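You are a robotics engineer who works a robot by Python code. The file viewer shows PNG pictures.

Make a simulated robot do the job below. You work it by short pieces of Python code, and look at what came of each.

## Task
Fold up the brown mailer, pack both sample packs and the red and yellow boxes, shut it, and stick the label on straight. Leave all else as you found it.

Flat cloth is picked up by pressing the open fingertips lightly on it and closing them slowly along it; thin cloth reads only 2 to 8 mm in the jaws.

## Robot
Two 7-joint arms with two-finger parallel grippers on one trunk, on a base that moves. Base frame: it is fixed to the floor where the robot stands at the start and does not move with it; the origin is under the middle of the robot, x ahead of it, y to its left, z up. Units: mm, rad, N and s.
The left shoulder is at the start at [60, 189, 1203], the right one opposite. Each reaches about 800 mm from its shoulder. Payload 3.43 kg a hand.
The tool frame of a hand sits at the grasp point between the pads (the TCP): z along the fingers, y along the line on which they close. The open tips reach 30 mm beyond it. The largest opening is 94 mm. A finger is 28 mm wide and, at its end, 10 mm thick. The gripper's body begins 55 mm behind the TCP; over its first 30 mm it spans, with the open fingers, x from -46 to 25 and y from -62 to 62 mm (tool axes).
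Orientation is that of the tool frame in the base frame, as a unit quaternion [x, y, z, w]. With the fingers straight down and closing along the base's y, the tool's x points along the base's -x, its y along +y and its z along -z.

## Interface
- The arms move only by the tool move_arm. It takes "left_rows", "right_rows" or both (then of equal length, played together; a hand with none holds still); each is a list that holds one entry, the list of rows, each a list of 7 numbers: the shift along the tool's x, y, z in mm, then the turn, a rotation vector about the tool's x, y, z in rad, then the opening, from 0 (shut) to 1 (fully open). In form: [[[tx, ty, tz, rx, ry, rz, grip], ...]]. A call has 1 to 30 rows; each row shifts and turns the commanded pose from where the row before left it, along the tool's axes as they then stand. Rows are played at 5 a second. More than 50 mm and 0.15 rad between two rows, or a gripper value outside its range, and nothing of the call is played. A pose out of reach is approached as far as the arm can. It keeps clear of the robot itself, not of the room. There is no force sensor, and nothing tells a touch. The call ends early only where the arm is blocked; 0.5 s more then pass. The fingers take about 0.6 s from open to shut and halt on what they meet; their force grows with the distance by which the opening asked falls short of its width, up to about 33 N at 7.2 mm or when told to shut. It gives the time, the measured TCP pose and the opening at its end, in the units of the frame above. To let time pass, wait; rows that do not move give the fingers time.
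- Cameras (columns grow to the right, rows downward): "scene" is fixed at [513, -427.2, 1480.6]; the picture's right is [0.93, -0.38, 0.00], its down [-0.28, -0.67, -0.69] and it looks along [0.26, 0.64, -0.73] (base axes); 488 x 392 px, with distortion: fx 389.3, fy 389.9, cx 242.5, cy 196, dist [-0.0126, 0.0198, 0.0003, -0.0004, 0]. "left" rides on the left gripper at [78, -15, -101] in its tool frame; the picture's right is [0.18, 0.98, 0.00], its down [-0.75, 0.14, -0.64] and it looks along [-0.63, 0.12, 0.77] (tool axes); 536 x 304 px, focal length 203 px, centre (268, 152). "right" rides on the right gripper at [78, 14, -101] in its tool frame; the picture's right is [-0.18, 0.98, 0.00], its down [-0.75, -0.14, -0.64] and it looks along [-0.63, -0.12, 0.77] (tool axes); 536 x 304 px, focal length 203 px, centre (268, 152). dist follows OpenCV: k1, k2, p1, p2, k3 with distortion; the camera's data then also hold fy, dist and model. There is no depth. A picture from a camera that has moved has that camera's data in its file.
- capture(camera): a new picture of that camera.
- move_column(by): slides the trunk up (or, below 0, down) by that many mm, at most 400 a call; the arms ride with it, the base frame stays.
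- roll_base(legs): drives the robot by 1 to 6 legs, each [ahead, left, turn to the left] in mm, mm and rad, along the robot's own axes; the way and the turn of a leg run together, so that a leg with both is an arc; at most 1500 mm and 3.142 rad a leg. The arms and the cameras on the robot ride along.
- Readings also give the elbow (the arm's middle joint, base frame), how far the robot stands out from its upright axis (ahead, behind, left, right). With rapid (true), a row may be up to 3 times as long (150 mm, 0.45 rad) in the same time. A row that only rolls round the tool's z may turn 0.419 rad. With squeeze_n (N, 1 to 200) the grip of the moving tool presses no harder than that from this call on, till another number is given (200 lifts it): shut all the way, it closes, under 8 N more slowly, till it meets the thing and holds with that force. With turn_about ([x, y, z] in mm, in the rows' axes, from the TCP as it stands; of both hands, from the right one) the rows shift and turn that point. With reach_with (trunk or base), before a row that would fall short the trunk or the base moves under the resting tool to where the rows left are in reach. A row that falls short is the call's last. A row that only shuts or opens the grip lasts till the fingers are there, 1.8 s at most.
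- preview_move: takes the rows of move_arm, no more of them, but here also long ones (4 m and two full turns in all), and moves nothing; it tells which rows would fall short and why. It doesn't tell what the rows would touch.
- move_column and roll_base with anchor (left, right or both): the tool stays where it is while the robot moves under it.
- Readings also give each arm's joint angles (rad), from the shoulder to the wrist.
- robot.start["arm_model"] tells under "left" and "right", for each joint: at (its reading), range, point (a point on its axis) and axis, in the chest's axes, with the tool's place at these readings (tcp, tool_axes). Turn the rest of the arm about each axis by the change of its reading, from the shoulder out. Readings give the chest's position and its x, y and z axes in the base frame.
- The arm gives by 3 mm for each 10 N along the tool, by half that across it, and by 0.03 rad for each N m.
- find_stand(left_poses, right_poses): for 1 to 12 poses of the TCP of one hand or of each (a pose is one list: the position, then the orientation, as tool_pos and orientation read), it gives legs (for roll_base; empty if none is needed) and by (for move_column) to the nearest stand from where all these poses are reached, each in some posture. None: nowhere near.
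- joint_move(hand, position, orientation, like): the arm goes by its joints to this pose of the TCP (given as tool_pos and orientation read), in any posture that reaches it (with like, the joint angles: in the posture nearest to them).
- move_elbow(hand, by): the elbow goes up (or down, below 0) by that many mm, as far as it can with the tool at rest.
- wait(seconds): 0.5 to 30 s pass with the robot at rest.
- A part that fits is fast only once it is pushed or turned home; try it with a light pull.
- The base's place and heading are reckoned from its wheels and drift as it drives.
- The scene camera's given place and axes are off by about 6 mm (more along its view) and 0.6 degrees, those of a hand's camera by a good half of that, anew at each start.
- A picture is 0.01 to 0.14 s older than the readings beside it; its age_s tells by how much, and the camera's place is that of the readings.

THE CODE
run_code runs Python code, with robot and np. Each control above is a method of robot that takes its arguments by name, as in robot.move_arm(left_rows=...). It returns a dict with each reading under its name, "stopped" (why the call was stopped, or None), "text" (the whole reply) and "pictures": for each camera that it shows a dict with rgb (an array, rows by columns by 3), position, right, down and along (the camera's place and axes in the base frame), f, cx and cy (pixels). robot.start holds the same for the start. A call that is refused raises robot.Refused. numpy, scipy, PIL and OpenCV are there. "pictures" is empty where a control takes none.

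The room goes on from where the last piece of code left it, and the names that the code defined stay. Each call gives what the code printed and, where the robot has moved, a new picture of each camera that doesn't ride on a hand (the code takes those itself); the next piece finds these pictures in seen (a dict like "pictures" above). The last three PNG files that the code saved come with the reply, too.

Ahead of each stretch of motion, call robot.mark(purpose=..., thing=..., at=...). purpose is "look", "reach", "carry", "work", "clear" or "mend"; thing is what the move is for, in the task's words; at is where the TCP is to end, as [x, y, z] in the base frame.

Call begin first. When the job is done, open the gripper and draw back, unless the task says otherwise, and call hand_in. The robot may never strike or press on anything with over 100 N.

Request:
begin()

```text
The code runs in /workdir/runs/start0.
time: 0.0
left_tool_pos: [417.0, 153.0, 1020.1]
left_orientation: [0.0, 1.0, 0.0, -0.001]
left_width: 93.7
left_joint angles: [-0.101, 0.368, 0.394, 1.854, 0.0, 0.525, 0.101]
left_elbow: [251.7, 172.5, 1442.8]
right_tool_pos: [308.0, -165.8, 974.2]
right_orientation: [0.0, 1.0, 0.0, -0.001]
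right_width: 94.0
right_joint angles: [-0.093, 0.265, 0.524, 2.224, 0.0, 0.127, 0.093]
right_elbow: [238.5, -171.8, 1444.0]
trunk travel left (down, up): [-775.0, 215.0]
robot x, y, heading: [1.1, 0.1, 0.005]
stands out: [464.0, 230.0, 261.0, 260.0]
chest position: [1.5, -1.3, 1202.4]
chest axes: [[1.0, 0.0, -0.0014], [0.0, 1.0, 0.0], [0.0014, 0.0, 1.0]]
at 0 s; pictures: scene
```

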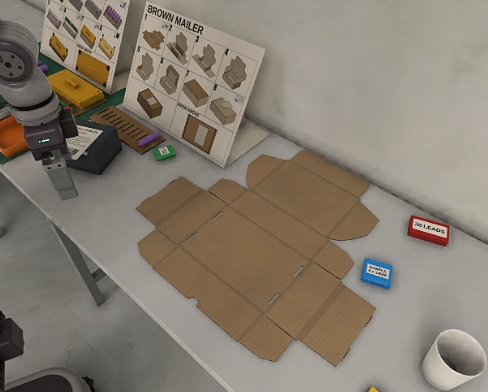

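```python
import cv2, json
from PIL import Image
print(robot.start.keys())
for k,v in robot.start.items():
    if k not in('pictures',): print(k, v)
def save(img,name,s=1):
    im=Image.fromarray(img)
    if s!=1: im=im.resize((int(im.width*s),int(im.height*s)),Image.LANCZOS)
    im.save(name)
pics={}
for c in ['scene','left','right']:
    r=robot.capture(camera=c)
    p=r['pictures'][c]; pics[c]=p
    print(c,{k:v for k,v in p.items() if k!='rgb'})
    save(p['rgb'],c+'.png',3)
```

```text
dict_keys(['stopped', 'text', 'time', 'left_tool_pos', 'left_orientation', 'left_width', 'left_joint angles', 'left_elbow', 'right_tool_pos', 'right_orientation', 'right_width', 'right_joint angles', 'right_elbow', 'trunk travel left (down, up)', 'robot x, y, heading', 'stands out', 'chest position', 'chest axes', 'pictures', 'arm_model'])
stopped None
text time: 0.0
left_tool_pos: [417.0, 153.0, 1020.1]
left_orientation: [0.0, 1.0, 0.0, -0.001]
left_width: 93.7
left_joint angles: [-0.101, 0.368, 0.394, 1.854, 0.0, 0.525, 0.101]
left_elbow: [251.7, 172.5, 1442.8]
right_tool_pos: [308.0, -165.8, 974.2]
right_orientation: [0.0, 1.0, 0.0, -0.001]
right_width: 94.0
right_joint angles: [-0.093, 0.265, 0.524, 2.224, 0.0, 0.127, 0.093]
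right_elbow: [238.5, -171.8, 1444.0]
trunk travel left (down, up): [-775.0, 215.0]
robot x, y, heading: [1.1, 0.1, 0.005]
stands out: [464.0, 230.0, 261.0, 260.0]
chest position: [1.5, -1.3, 1202.4]
chest axes: [[1.0, 0.0, -0.0014], [0.0, 1.0, 0.0], [0.0014, 0.0, 1.0]]
time 0.0
left_tool_pos [417.0, 153.0, 1020.1]
left_orientation [0.0, 1.0, 0.0, -0.001]
left_width 93.7
left_joint angles [-0.101, 0.368, 0.394, 1.854, 0.0, 0.525, 0.101]
left_elbow [251.7, 172.5, 1442.8]
right_tool_pos [308.0, -165.8, 974.2]
right_orientation [0.0, 1.0, 0.0, -0.001]
right_width 94.0
right_joint angles [-0.093, 0.265, 0.524, 2.224, 0.0, 0.127, 0.093]
right_elbow [238.5, -171.8, 1444.0]
trunk travel left (down, up) [-775.0, 215.0]
robot x, y, heading [1.1, 0.1, 0.005]
stands out [464.0, 230.0, 261.0, 260.0]
chest position [1.5, -1.3, 1202.4]
chest axes [[1.0, 0.0, -0.0014], [0.0, 1.0, 0.0], [0.0014, 0.0, 1.0]]
arm_model {'left': {'at': [-0.10175, 0.36861, 0.39392, 1.85267, -0.00017, 0.52604, 0.10175], 'range': [[-2.25147, 2.25147], [-0.31416, 2.70526], [-0.45379, 1.65806], [0.03491, 2.56563], [-2.86234, 2.86234], [-2.00713, 0.95993], [-3.00197, 3.00197]], 'point': [[58.5, 188.9, -99.5], [58.3, 188.9, 0.5], [115.0, 183.1, 148.7], [248.9, 169.4, 239.7], [322.1, 161.9, 182.4], [414.3, 152.5, 23.5], [414.4, 152.5, -46.5]], 'axis': [[-0.0014, 0.0, 1.0], [0.1015, 0.9948, 0.0001], [0.1015, 0.9948, 0.0001], [0.1015, 0.9948, 0.0001], [-0.5011, 0.051, 0.8639], [0.1017, 0.9948, 0.0002], [-0.0018, 0.0, 1.0]], 'slides': [False, False, False, False, False, False, False], 'tcp': [414.6, 152.5, -181.5], 'tool_axes': [[-1.0, 0.0, -0.0018], [0.0, 1.0, 0.0], [0.0018, 0.0, -1.0]]}, 'right': {'at': [-0.0918, 0.26494, 0.5236, 2.22425, -0.00052, 0.12828, 0.09233], 'range': [[-2.25147, 2.25147], [-0.31416, 2.70526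], [-0.45379, 1.65806], [0.03491, 2.56563], [-2.86234, 2.86234], [-2.00713, 0.95993], [-3.00197, 3.00197]], 'point': [[58.5, -188.8, -99.5], [58.3, -188.8, 0.5], [99.5, -185.0, 153.8], [235.9, -172.4, 241.3], [281.3, -168.2, 159.9], [305.0, -166.1, -22.4], [305.2, -166.1, -92.4]], 'axis': [[0.0014, 0.0, -1.0], [-0.0917, 0.9958, -0.0002], [-0.0917, 0.9958, -0.0002], [-0.0917, 0.9958, -0.0002], [0.1291, 0.0117, -0.9916], [-0.0922, 0.9957, -0.0002], [0.0018, -0.0001, -1.0]], 'slides': [False, False, False, False, False, False, False], 'tcp': [305.4, -166.1, -227.4], 'tool_axes': [[-1.0, -0.0001, -0.0018], [-0.0001, 1.0, -0.0001], [0.0018, -0.0001, -1.0]]}}
scene {'position': array([ 513. , -427.2, 1480.6]), 'right': array([ 0.9252, -0.3796,  0.    ]), 'down': array([-0.2753, -0.6711, -0.6883]), 'along': array([ 0.2613,  0.6368, -0.7254]), 'f': 389.3, 'cx': 242.5, 'cy': 196.0, 'fy': 389.9, 'dist': array([-0.0126,  0.0198,  0.0003, -0.0004,  0.    ]), 'model': 'radial', 'age_s': 0.016}
left {'position': array([ 340.8,  139.5, 1120.3]), 'right': array([-0.1835,  0.983 , -0.0012]), 'down': array([0.753 , 0.1413, 0.6426]), 'along': array([ 0.6319,  0.1169, -0.7662]), 'f': 203.3, 'cx': 268.0, 'cy': 152.0, 'age_s': 0.028}
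right {'position': array([ 231. , -152.2, 1074.9]), 'right': array([ 0.1831,  0.9831, -0.0017]), 'down': array([ 0.7543, -0.1394,  0.6414]), 'along': array([ 0.6304, -0.1187, -0.7671]), 'f': 203.3, 'cx': 268.0, 'cy': 152.0, 'age_s': 0.044}
at 0 s; pictures: scene.png, left.png, right.png
```

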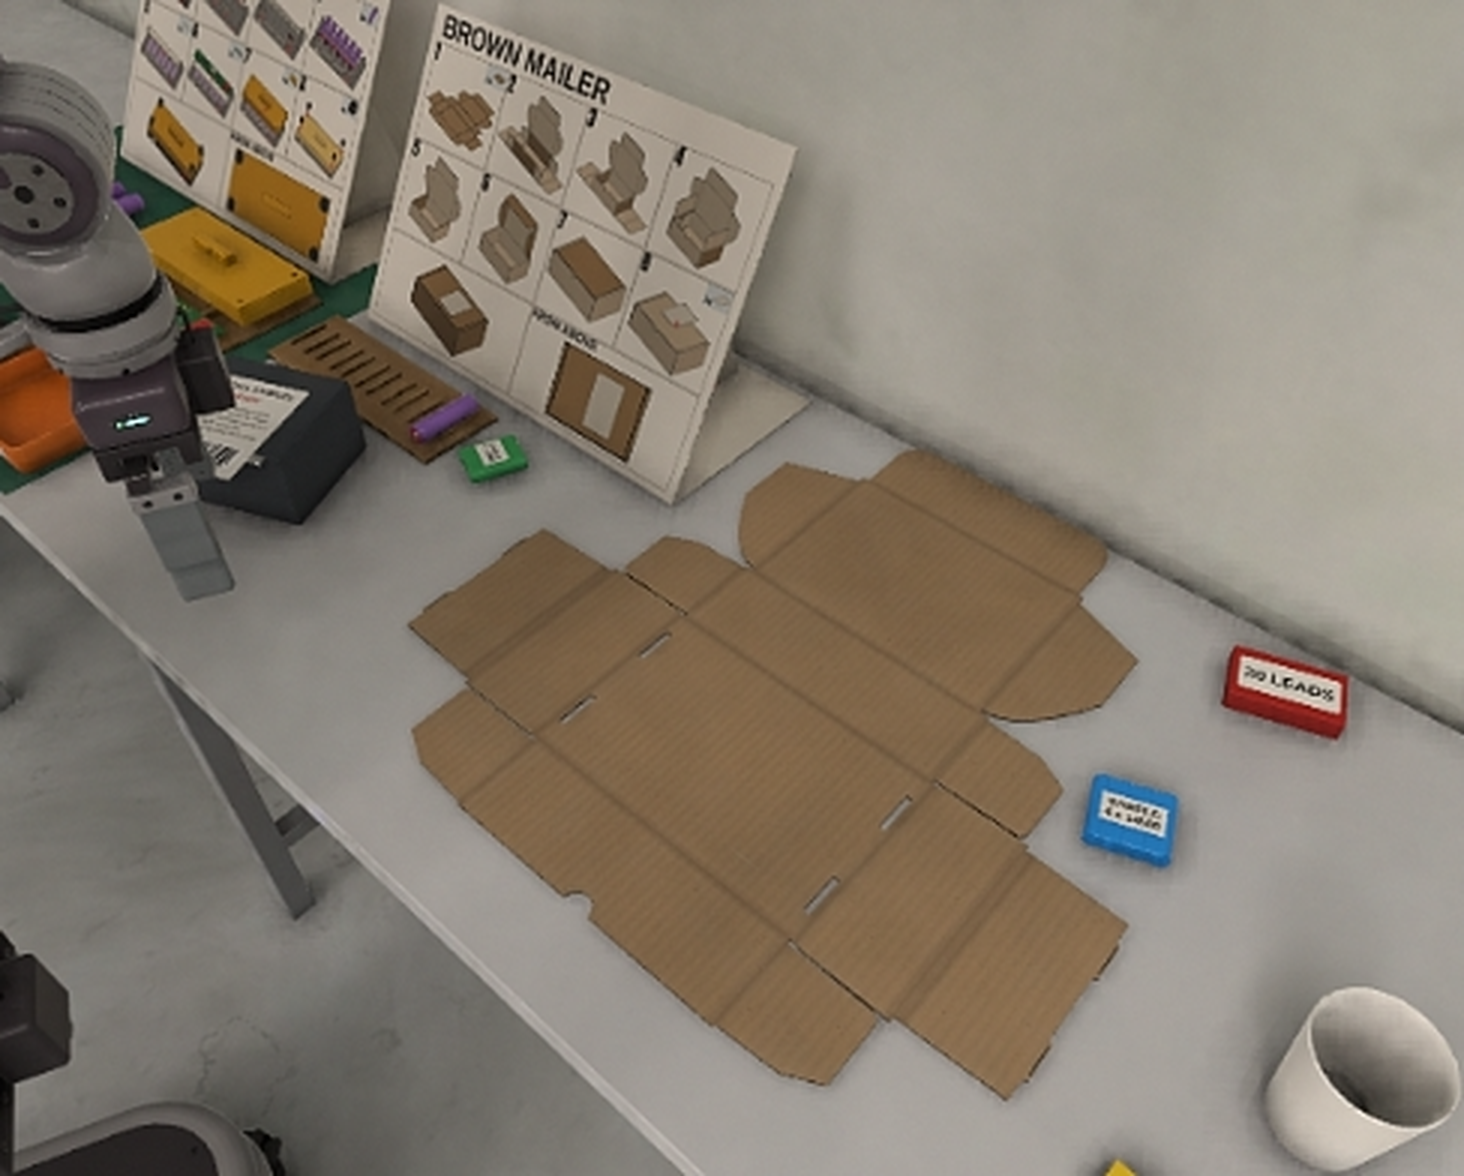

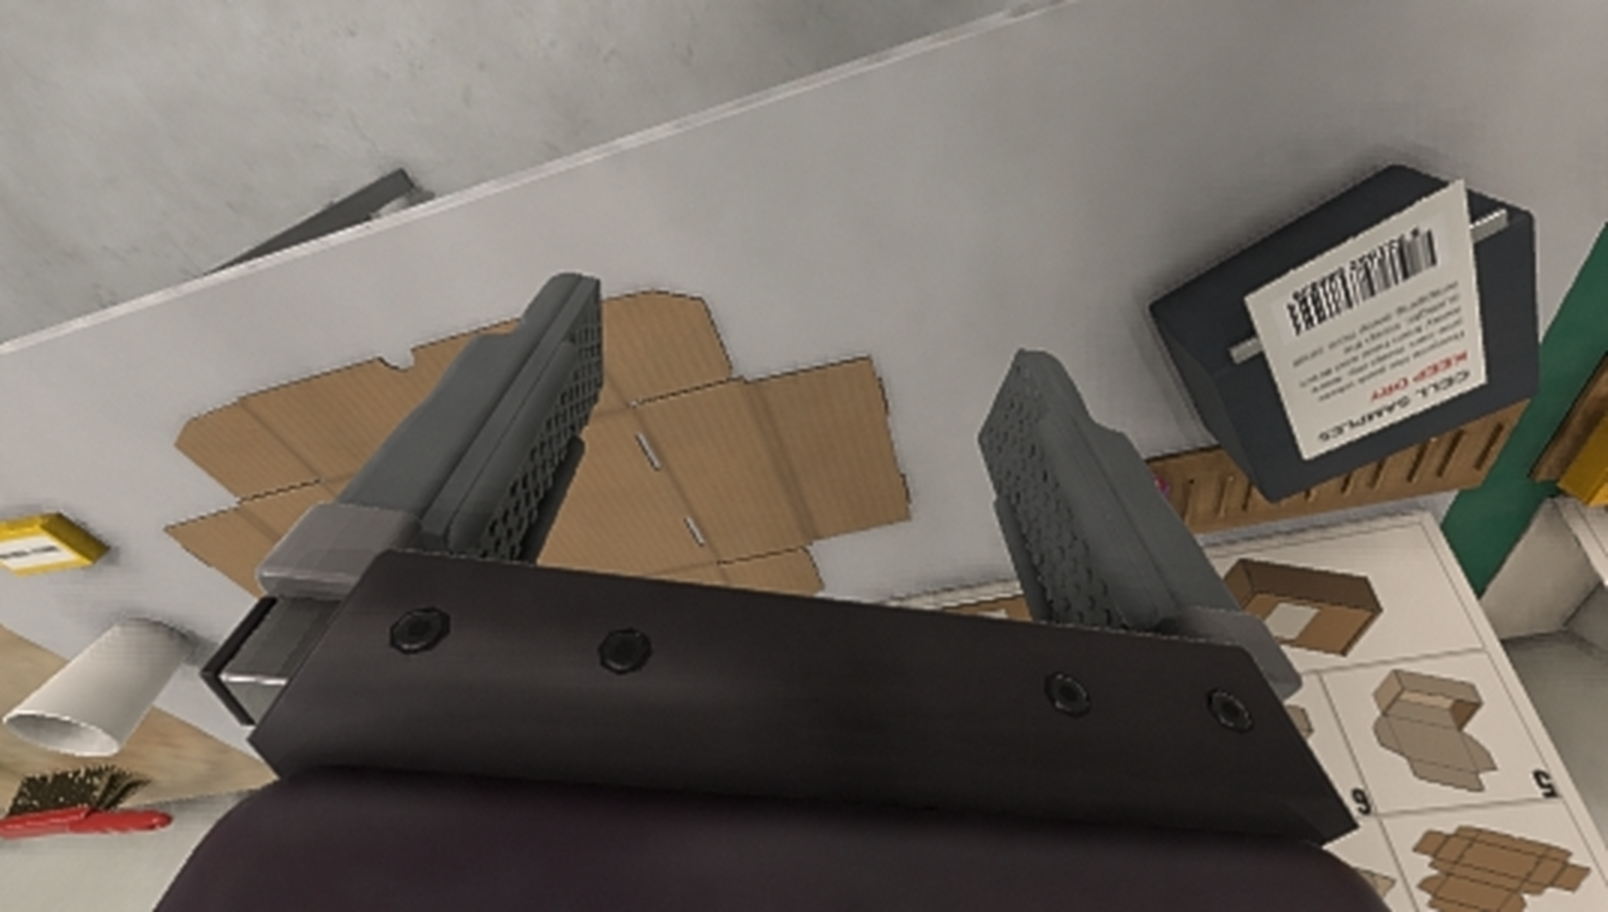

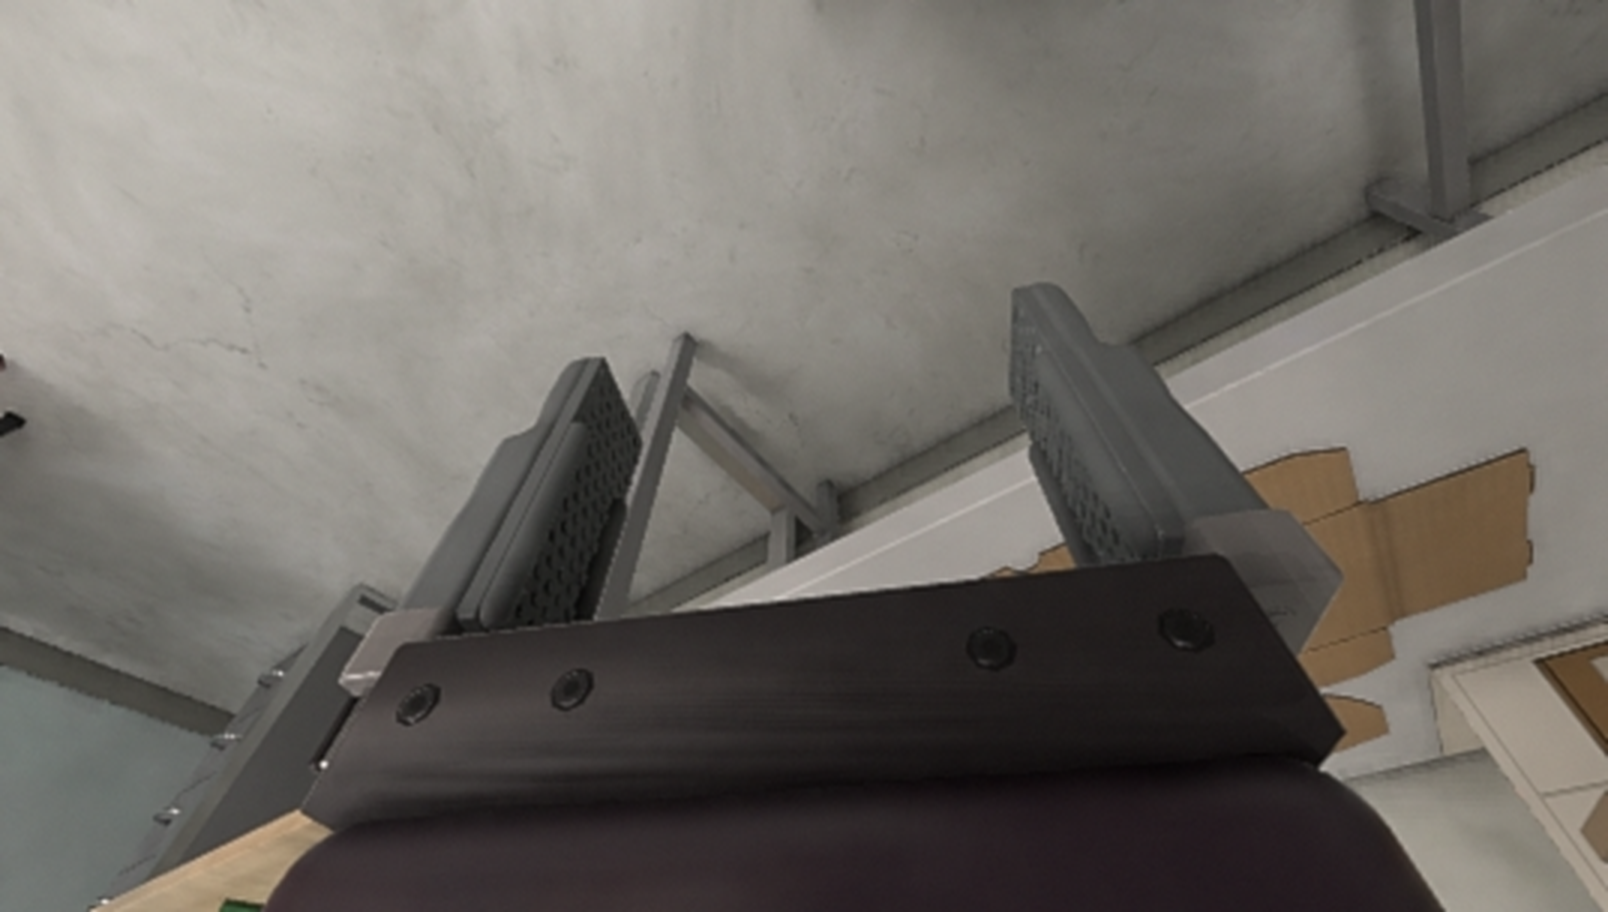

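```python
def crop(img,box,s,name):
    x0,y0,x1,y1=box
    im=Image.fromarray(img[y0:y1,x0:x1]).resize(((x1-x0)*s,(y1-y0)*s),Image.BICUBIC)
    im.save(name)
# average several captures
def cap(c,n=4):
    ims=[];
    for i in range(n):
        p=robot.capture(camera=c)['pictures'][c]; ims.append(p['rgb'].astype(float))
    p=dict(p); p['rgb']=np.clip(np.mean(ims,0),0,255).astype(np.uint8)
    return p
S0=cap('scene',6)
crop(S0['rgb'],(115,0,275,170),8,'a.png')
crop(S0['rgb'],(0,60,200,210),7,'b.png')
crop(S0['rgb'],(340,190,488,392),6,'c.png')
```

```text
at 0 s; pictures: a.png, b.png, c.png
```

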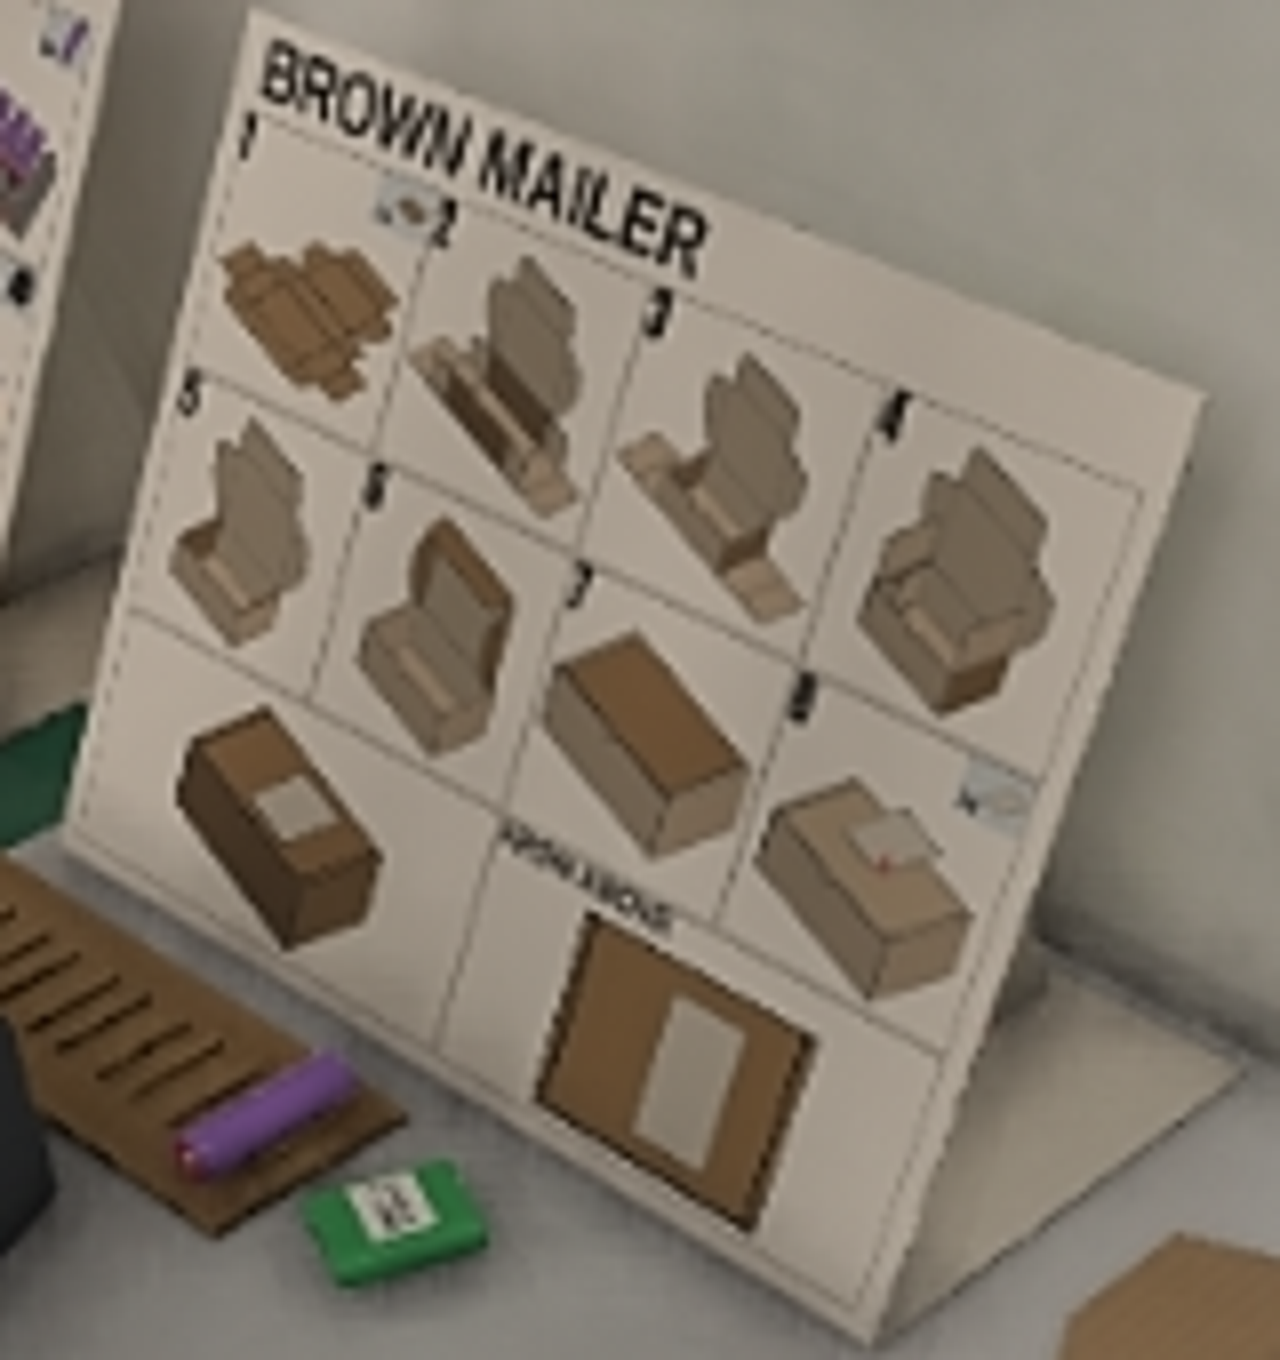

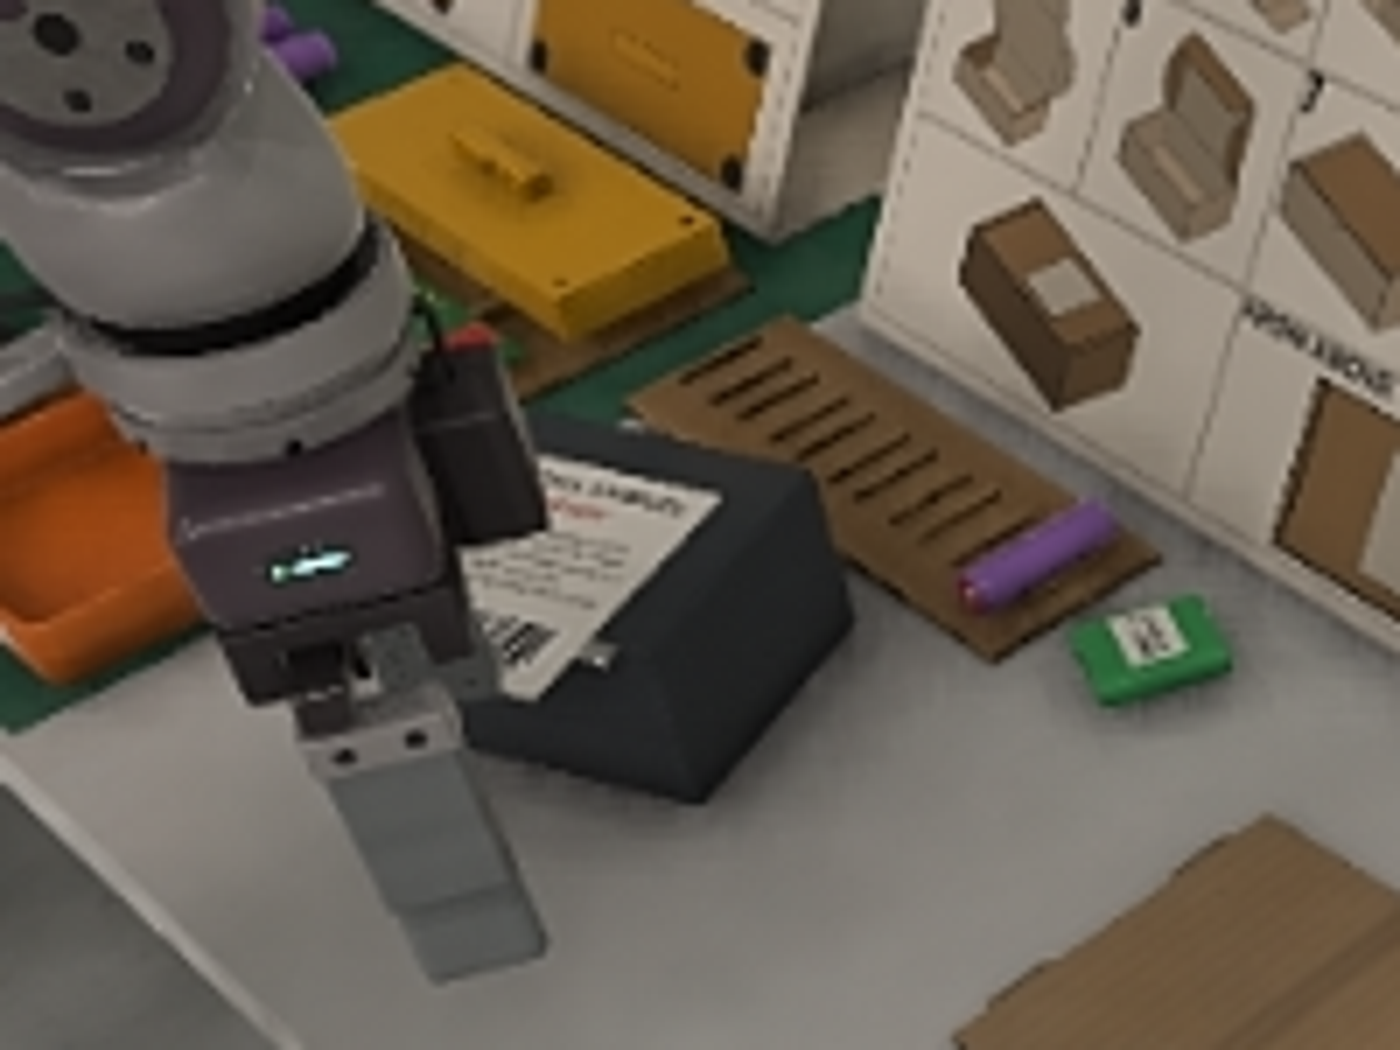

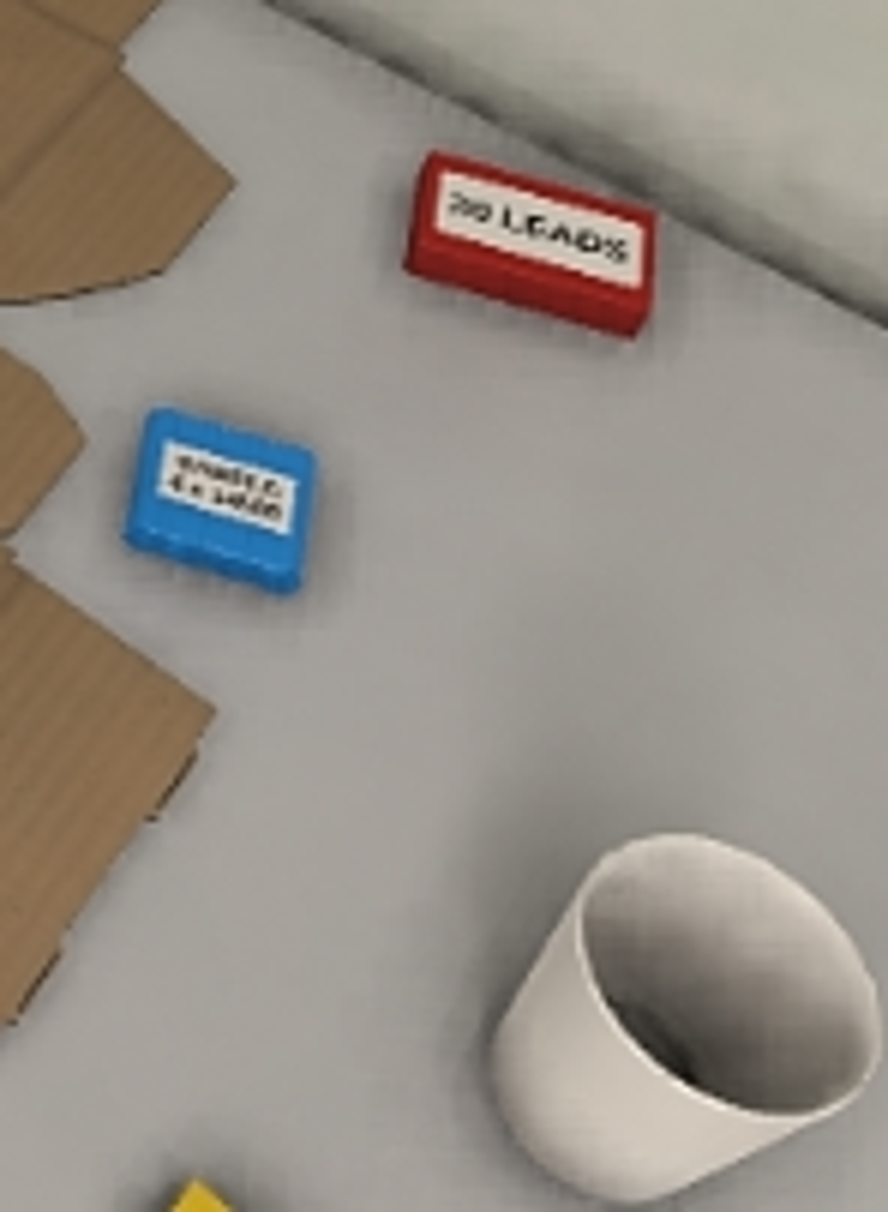

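```python
from scipy.spatial.transform import Rotation as Rot
def ray(p,u,v):
    fx=p['f']; fy=p.get('fy',fx)
    if 'dist' in p:
        K=np.array([[fx,0,p['cx']],[0,fy,p['cy']],[0,0,1]])
        x,y=cv2.undistortPoints(np.array([[[u,v]]],float),K,np.array(p['dist']))[0,0]
    else: x=(u-p['cx'])/fx; y=(v-p['cy'])/fy
    d=np.array(p['right'])*x+np.array(p['down'])*y+np.array(p['along'])
    return np.array(p['position'],float), d/np.linalg.norm(d)
def proj(p,P):
    P=np.atleast_2d(np.array(P,float))-np.array(p['position'])
    x=P@np.array(p['right']); y=P@np.array(p['down']); z=P@np.array(p['along'])
    z=np.where(z<1,1,z)
    x=x/z;y=y/z
    if 'dist' in p:
        k1,k2,p1,p2,k3=p['dist']; r2=x*x+y*y; g=1+k1*r2+k2*r2**2+k3*r2**3
        x,y=x*g+2*p1*x*y+p2*(r2+2*x*x), y*g+p1*(r2+2*y*y)+2*p2*x*y
    return np.stack([x*p['f']+p['cx'], y*p.get('fy',p['f'])+p['cy']],1)
def onz(p,u,v,z):
    o,d=ray(p,u,v); return o+d*(z-o[2])/d[2]
def tri(obs):
    A=np.zeros((3,3));b=np.zeros(3)
    for p,u,v in obs:
        o,d=ray(p,u,v); M=np.eye(3)-np.outer(d,d); A+=M;b+=M@o
    X=np.linalg.solve(A,b)
    res=[np.linalg.norm((np.eye(3)-np.outer(ray(p,u,v)[1],ray(p,u,v)[1]))@(X-ray(p,u,v)[0])) for p,u,v in obs]
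    return X,res
L0=cap('left',5); R0=cap('right',5)
def s3(u,v): return ((u+.5)/3-.5,(v+.5)/3-.5)
prs=[((409,625),(869,357),(1527,449)),((545,530),(909,518),(1527,578)),((414,732),(704,297),(1345,449)),((1008,1098),(165,528),None),((830,1084),(175,442),None),((536,734),(636,404),None)]
for a,b,c in prs:
    obs=[(S0,*s3(*a)),(L0,*s3(*b))]
    print(tri(obs))
    if c: print('  ',tri(obs+[(R0,*s3(*c))]))
```

```text
(array([511.39398249, 208.60771605, 819.45863354]), [np.float64(1.8191030923845009), np.float64(1.819103092384459)])
   (array([513.97593503, 208.56134027, 813.53605923]), [np.float64(5.626006854524284), np.float64(0.9475212286441406), np.float64(5.852789487548755)])
(array([636.07013409, 270.9862781 , 816.86985807]), [np.float64(2.8290963555177338), np.float64(2.8290963555177564)])
   (array([638.698896  , 270.36039111, 813.46046041]), [np.float64(5.512957884072736), np.float64(1.8203077607188827), np.float64(5.33478760218513)])
(array([494.24429288, 112.82877465, 814.0498615 ]), [np.float64(1.1697027123400396), np.float64(1.1697027123401313)])
   (array([496.41164557, 110.61381122, 810.84897596]), [np.float64(4.6000886679930915), np.float64(2.055832740157142), np.float64(5.79163924404383)])
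(array([ 749.49557542, -262.28929421,  811.58354421]), [np.float64(0.5229065301294193), np.float64(0.52290653012929)])
(array([ 660.19579158, -217.64052988,  811.07125931]), [np.float64(1.193213764032282), np.float64(1.1932137640324352)])
(array([572.8881999 ,  77.76088455, 814.07786259]), [np.float64(1.8947719008635526), np.float64(1.894771900863436)])
at 0 s; pictures: none, as the robot has not moved
```

```python
from PIL import ImageDraw
def ortho(p,z,xr,yr,s=2,name='o.png',grid=50,O=np.zeros(2),ang=0):
    # picture up = +x (local), left = +y (local)
    xs=np.arange(xr[1],xr[0],-1/s); ys=np.arange(yr[1],yr[0],-1/s)
    X,Y=np.meshgrid(xs,ys,indexing='ij')
    c,sn=np.cos(ang),np.sin(ang)
    P=np.stack([O[0]+c*X.ravel()-sn*Y.ravel(),O[1]+sn*X.ravel()+c*Y.ravel(),np.full(X.size,z)],1)
    uv=proj(p,P).astype(np.float32).reshape(*X.shape,2)
    im=cv2.remap(p['rgb'],uv[...,0],uv[...,1],cv2.INTER_CUBIC)
    im=Image.fromarray(im); d=ImageDraw.Draw(im,'RGBA')
    if grid:
        for x in np.arange(np.ceil(xr[0]/grid)*grid,xr[1],grid):
            v=(xr[1]-x)*s; d.line([(0,v),(im.width,v)],fill=(0,0,255,50)); d.text((2,v),str(int(x)),fill=(255,0,0))
        for y in np.arange(np.ceil(yr[0]/grid)*grid,yr[1],grid):
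            u=(yr[1]-y)*s; d.line([(u,0),(u,im.height)],fill=(0,0,255,50)); d.text((u,2),str(int(y)),fill=(255,0,0))
    if name: im.save(name)
    return im
ortho(S0,812,(300,1150),(-550,650),1.3,'a.png')
ortho(L0,812,(300,1150),(-650,650),1.2,'b.png')
```

```text
at 0 s; pictures: a.png, b.png
```

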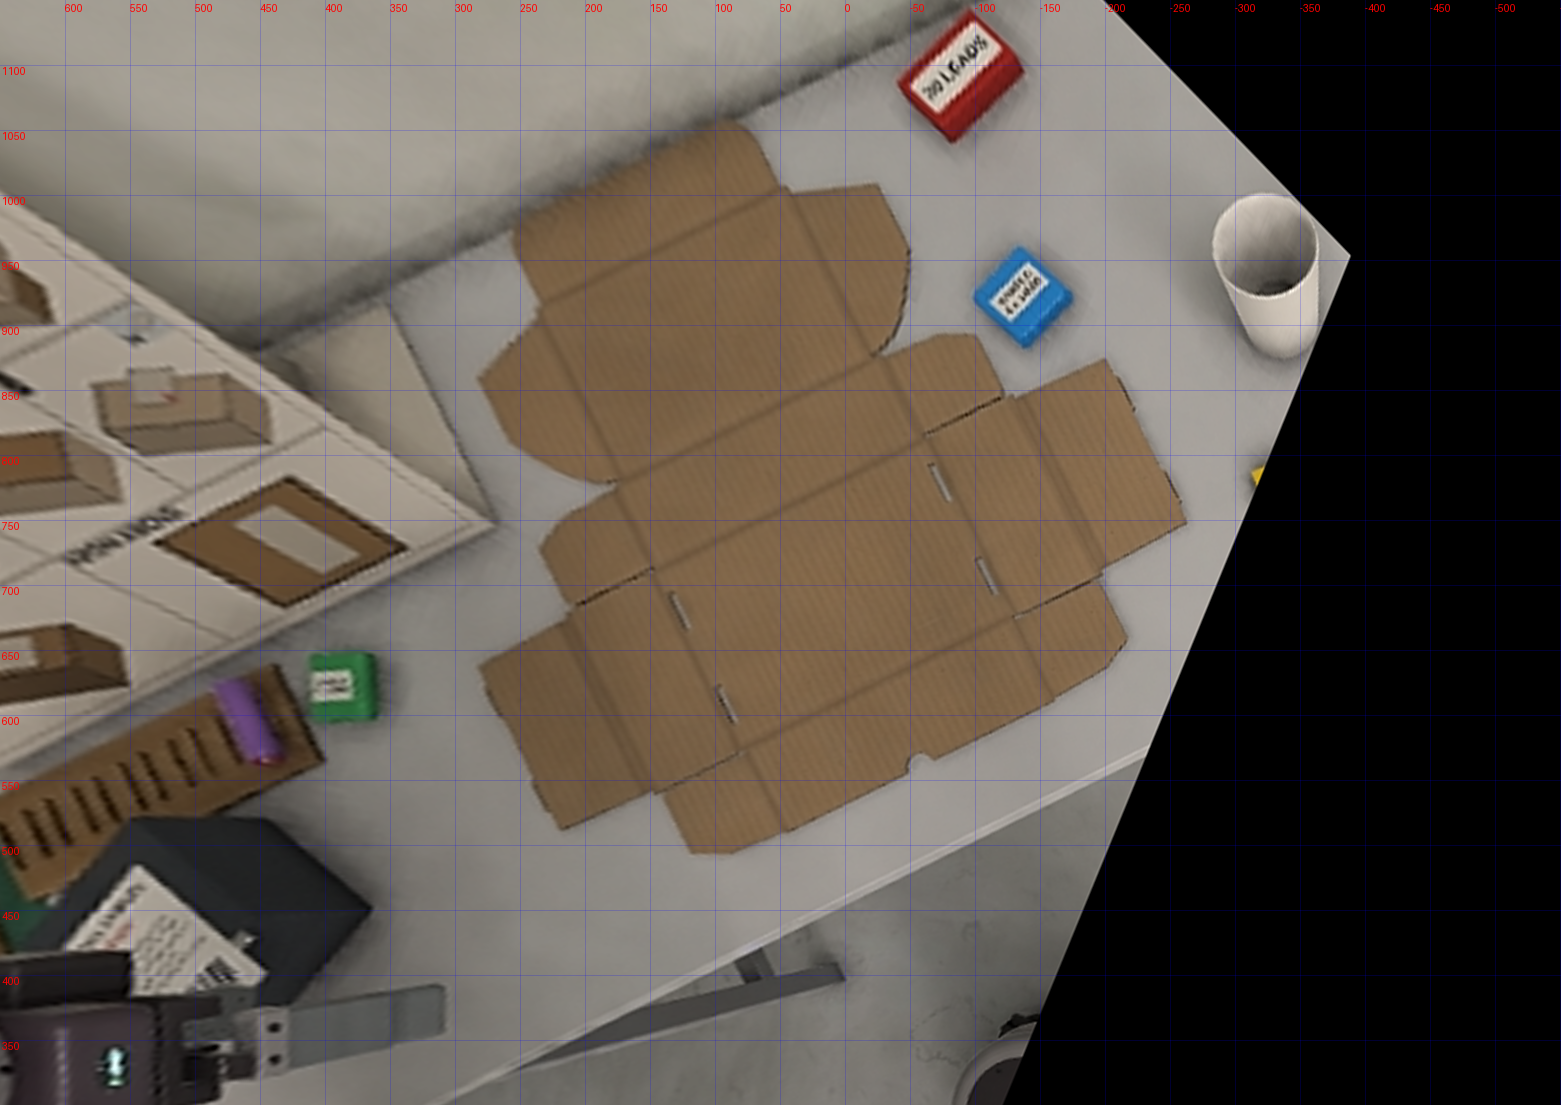

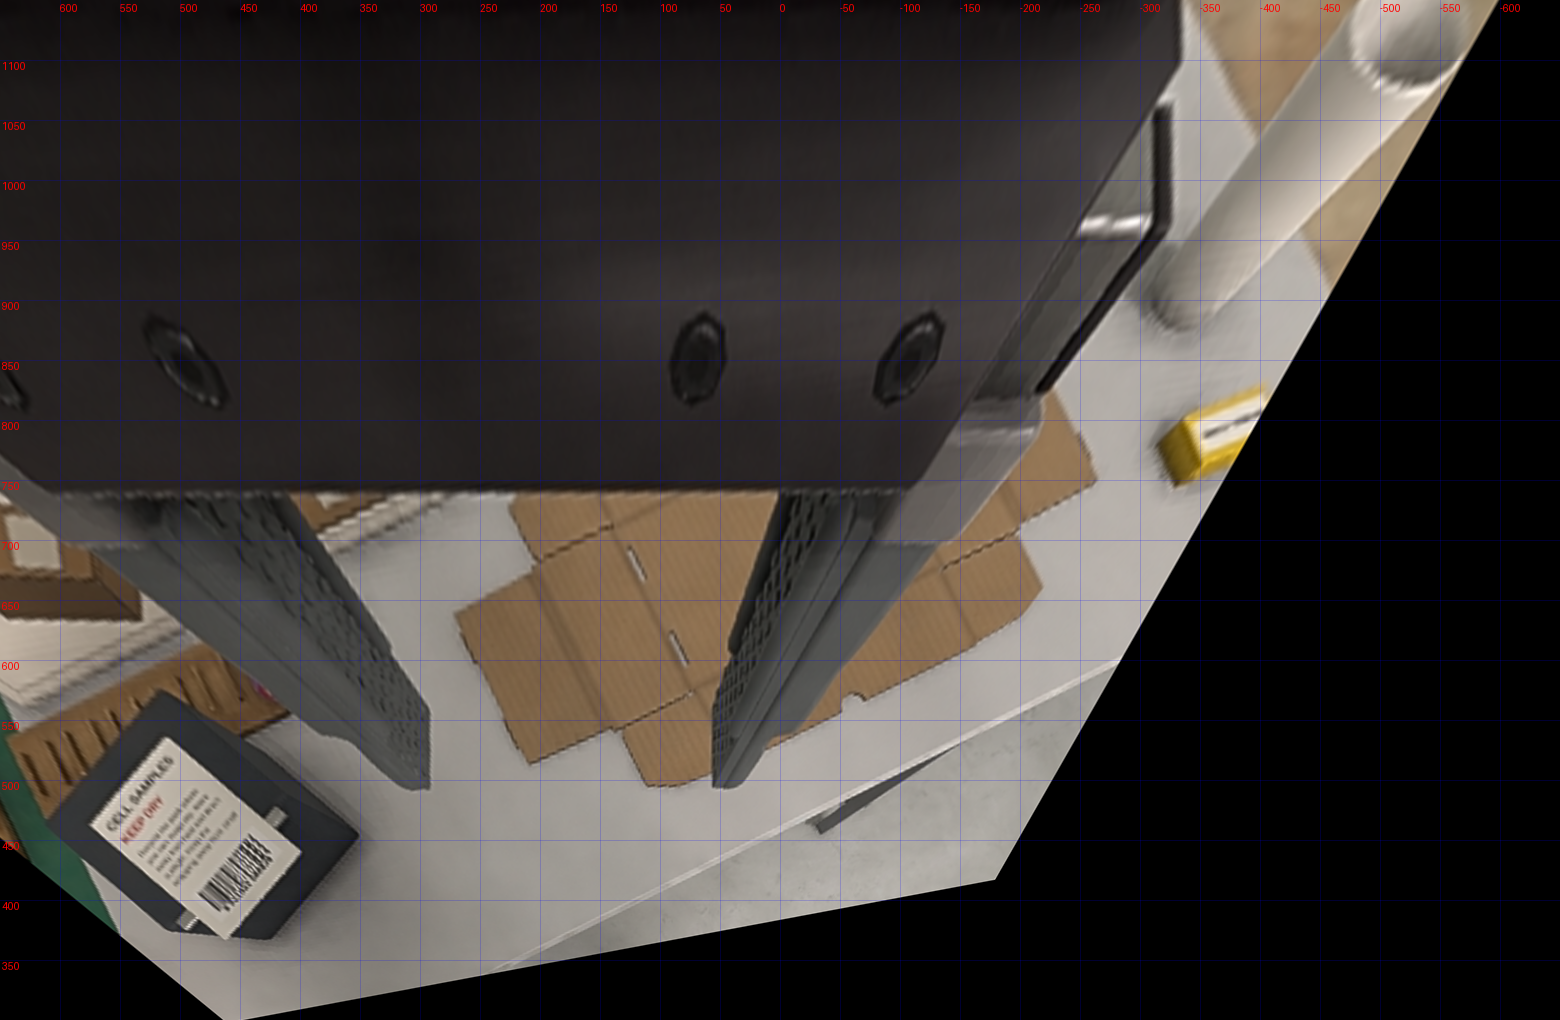

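```python
ANG=np.radians(26.0); O=np.array([694.,8.])
ortho(S0,813,(-220,420),(-340,340),2.3,'a.png',20,O,ANG)
ortho(L0,813,(-260,100),(-480,680),1.4,'b.png',50,O,ANG)
ortho(S0,813,(-260,450),(-480,780),1.25,'c.png',50,O,ANG)
```

```text
at 0 s; pictures: a.png, b.png, c.png
```

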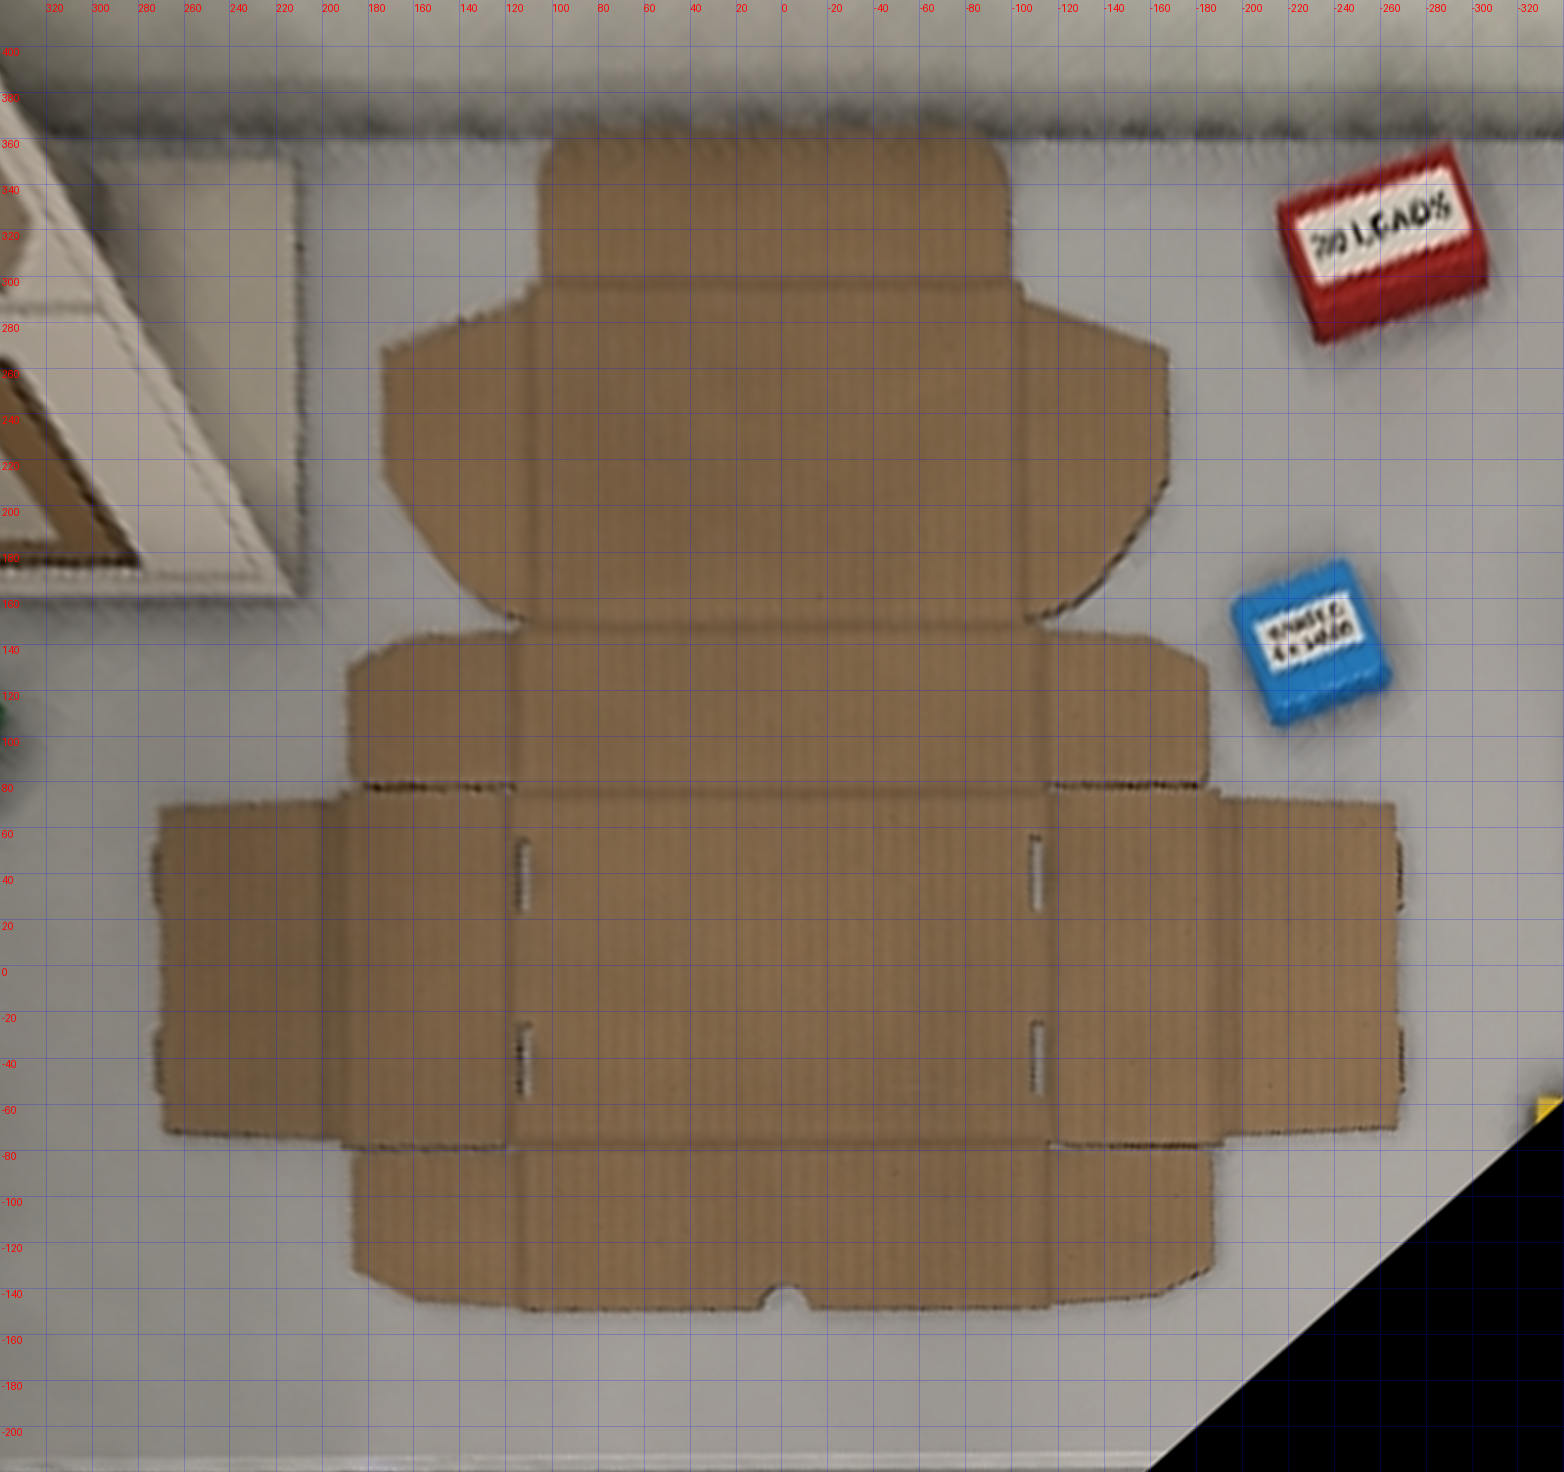

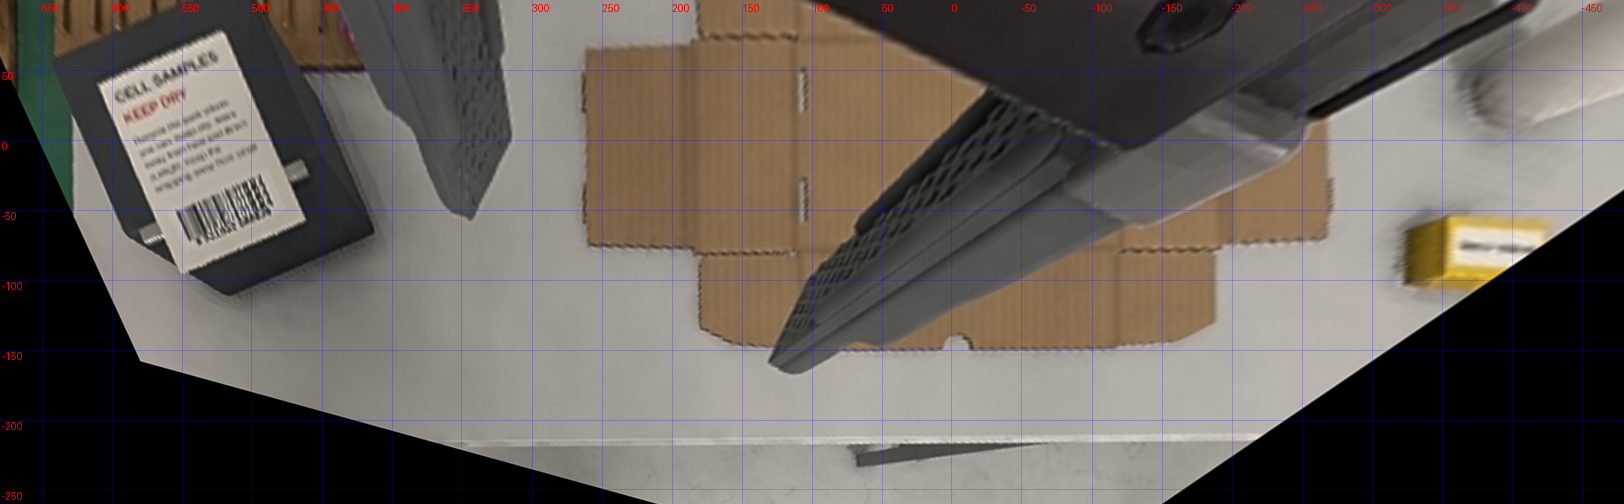

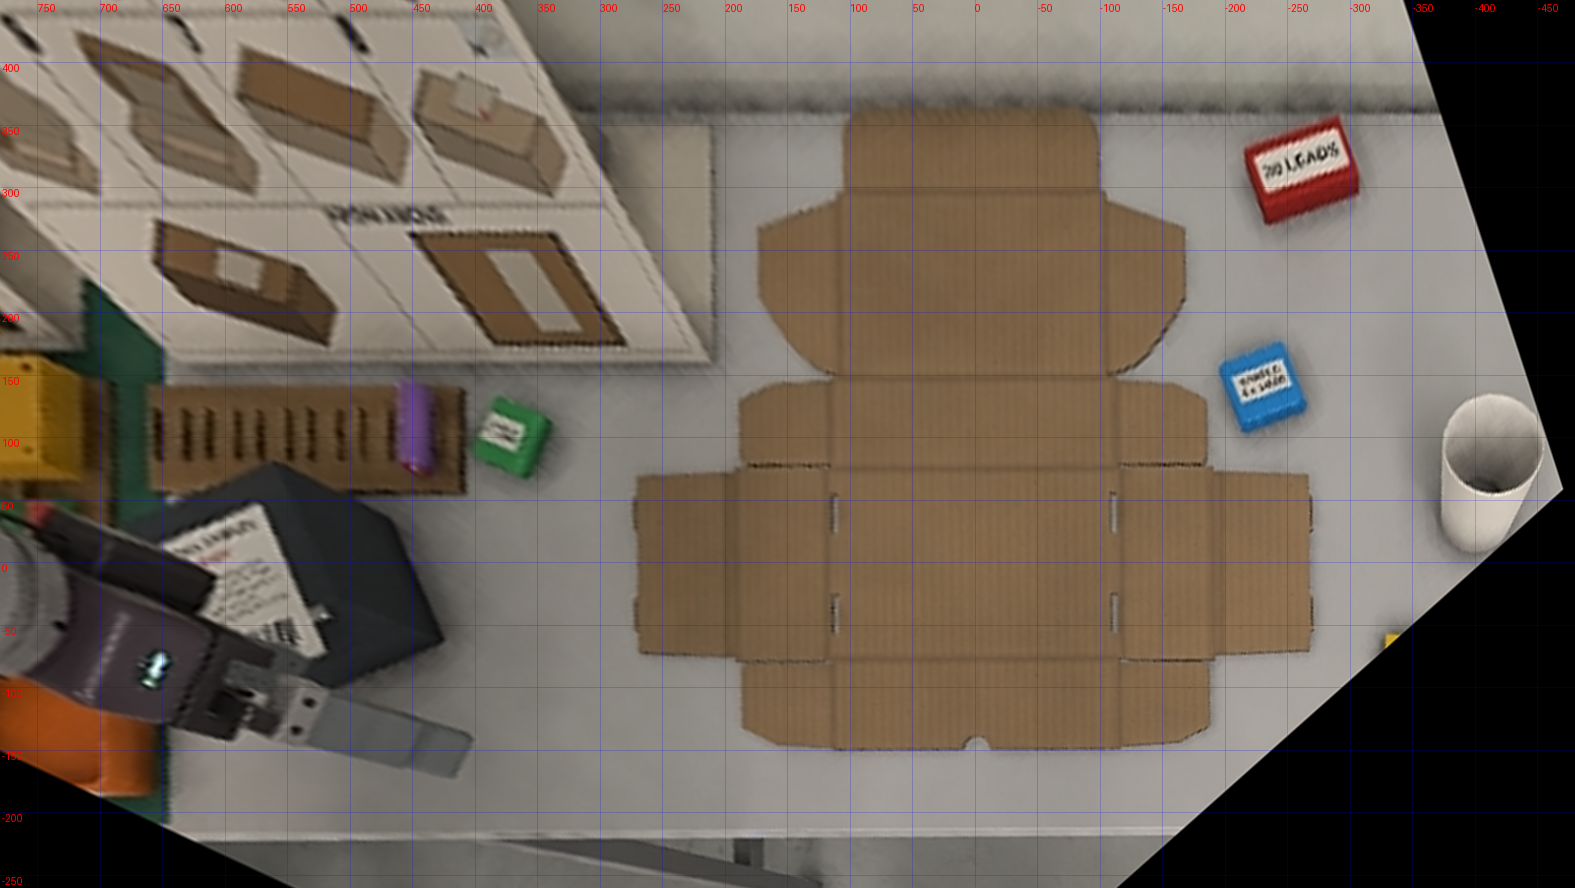

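```python
def toB(P,O=None,ang=None):
    O=globals()['O'] if O is None else O; ang=ANG if ang is None else ang
    P=np.array(P,float); c,s=np.cos(ang),np.sin(ang); d=P[:2]-O
    return np.array([c*d[0]+s*d[1],-s*d[0]+c*d[1],P[2]])
print('scene leg foot',toB(onz(S0,*s3(302,915),0)))
print('right cam leg foot',toB(onz(R0,*s3(686,335),0)), toB(onz(R0,*s3(826,483),0)),toB(onz(R0,*s3(1375,185),0)),toB(onz(R0,*s3(652,375),0)))
print('left cam leg foot',toB(onz(L0,*s3(405,175),0)))
print('base', toB([0,0,0]))
# label corners
def sb(u,v): return ((u+.5)/7-.5,60+(v+.5)/7-.5)
for a,b in [((722,495),(1305,460)),((532,700),(1246,295)),((612,655),(1232,350)),((702,803),(1150,303)),((812,472),(1272,500))]:
    X,r=tri([(S0,*sb(*a)),(L0,*s3(*b))]); print(toB(X).round(1),np.round(r,1))
# card
src=np.float32([[250,8],[1208,392],[872,1345],[62,845]])/8+[115,0]
H=cv2.getPerspectiveTransform(np.float32(src),np.float32([[0,0],[1260,0],[1260,890],[0,890]]))
Image.fromarray(cv2.warpPerspective(S0['rgb'],H,(1260,890),flags=cv2.INTER_CUBIC)).save('a.png')
crop(L0['rgb'],(370,40,536,190),8,'b.png')
crop(R0['rgb'],(130,80,420,230),5,'c.png')
```

```text
scene leg foot [-160.25277491  650.34081311    0.        ]
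right cam leg foot [-156.1441405  -479.71743702    0.        ] [ 329.25754638 -485.59768186    0.        ] [324.88562837 640.98869788   0.        ] [-130.67492256 -600.4725536     0.        ]
left cam leg foot [-151.02258386 -475.82868222    0.        ]
base [-627.27003731  297.0392235     0.        ]
[ -3.8 461.4 892.7] [4.2 4.2]
[-109.5  413.3  896.2] [2.9 2.9]
[-79.4 415.8 892.5] [4.6 4.6]
[-70.1 410.1 824.2] [3.4 3.4]
[ 28.9 455.8 887.1] [4.4 4.4]
at 0 s; pictures: a.png, b.png, c.png
```

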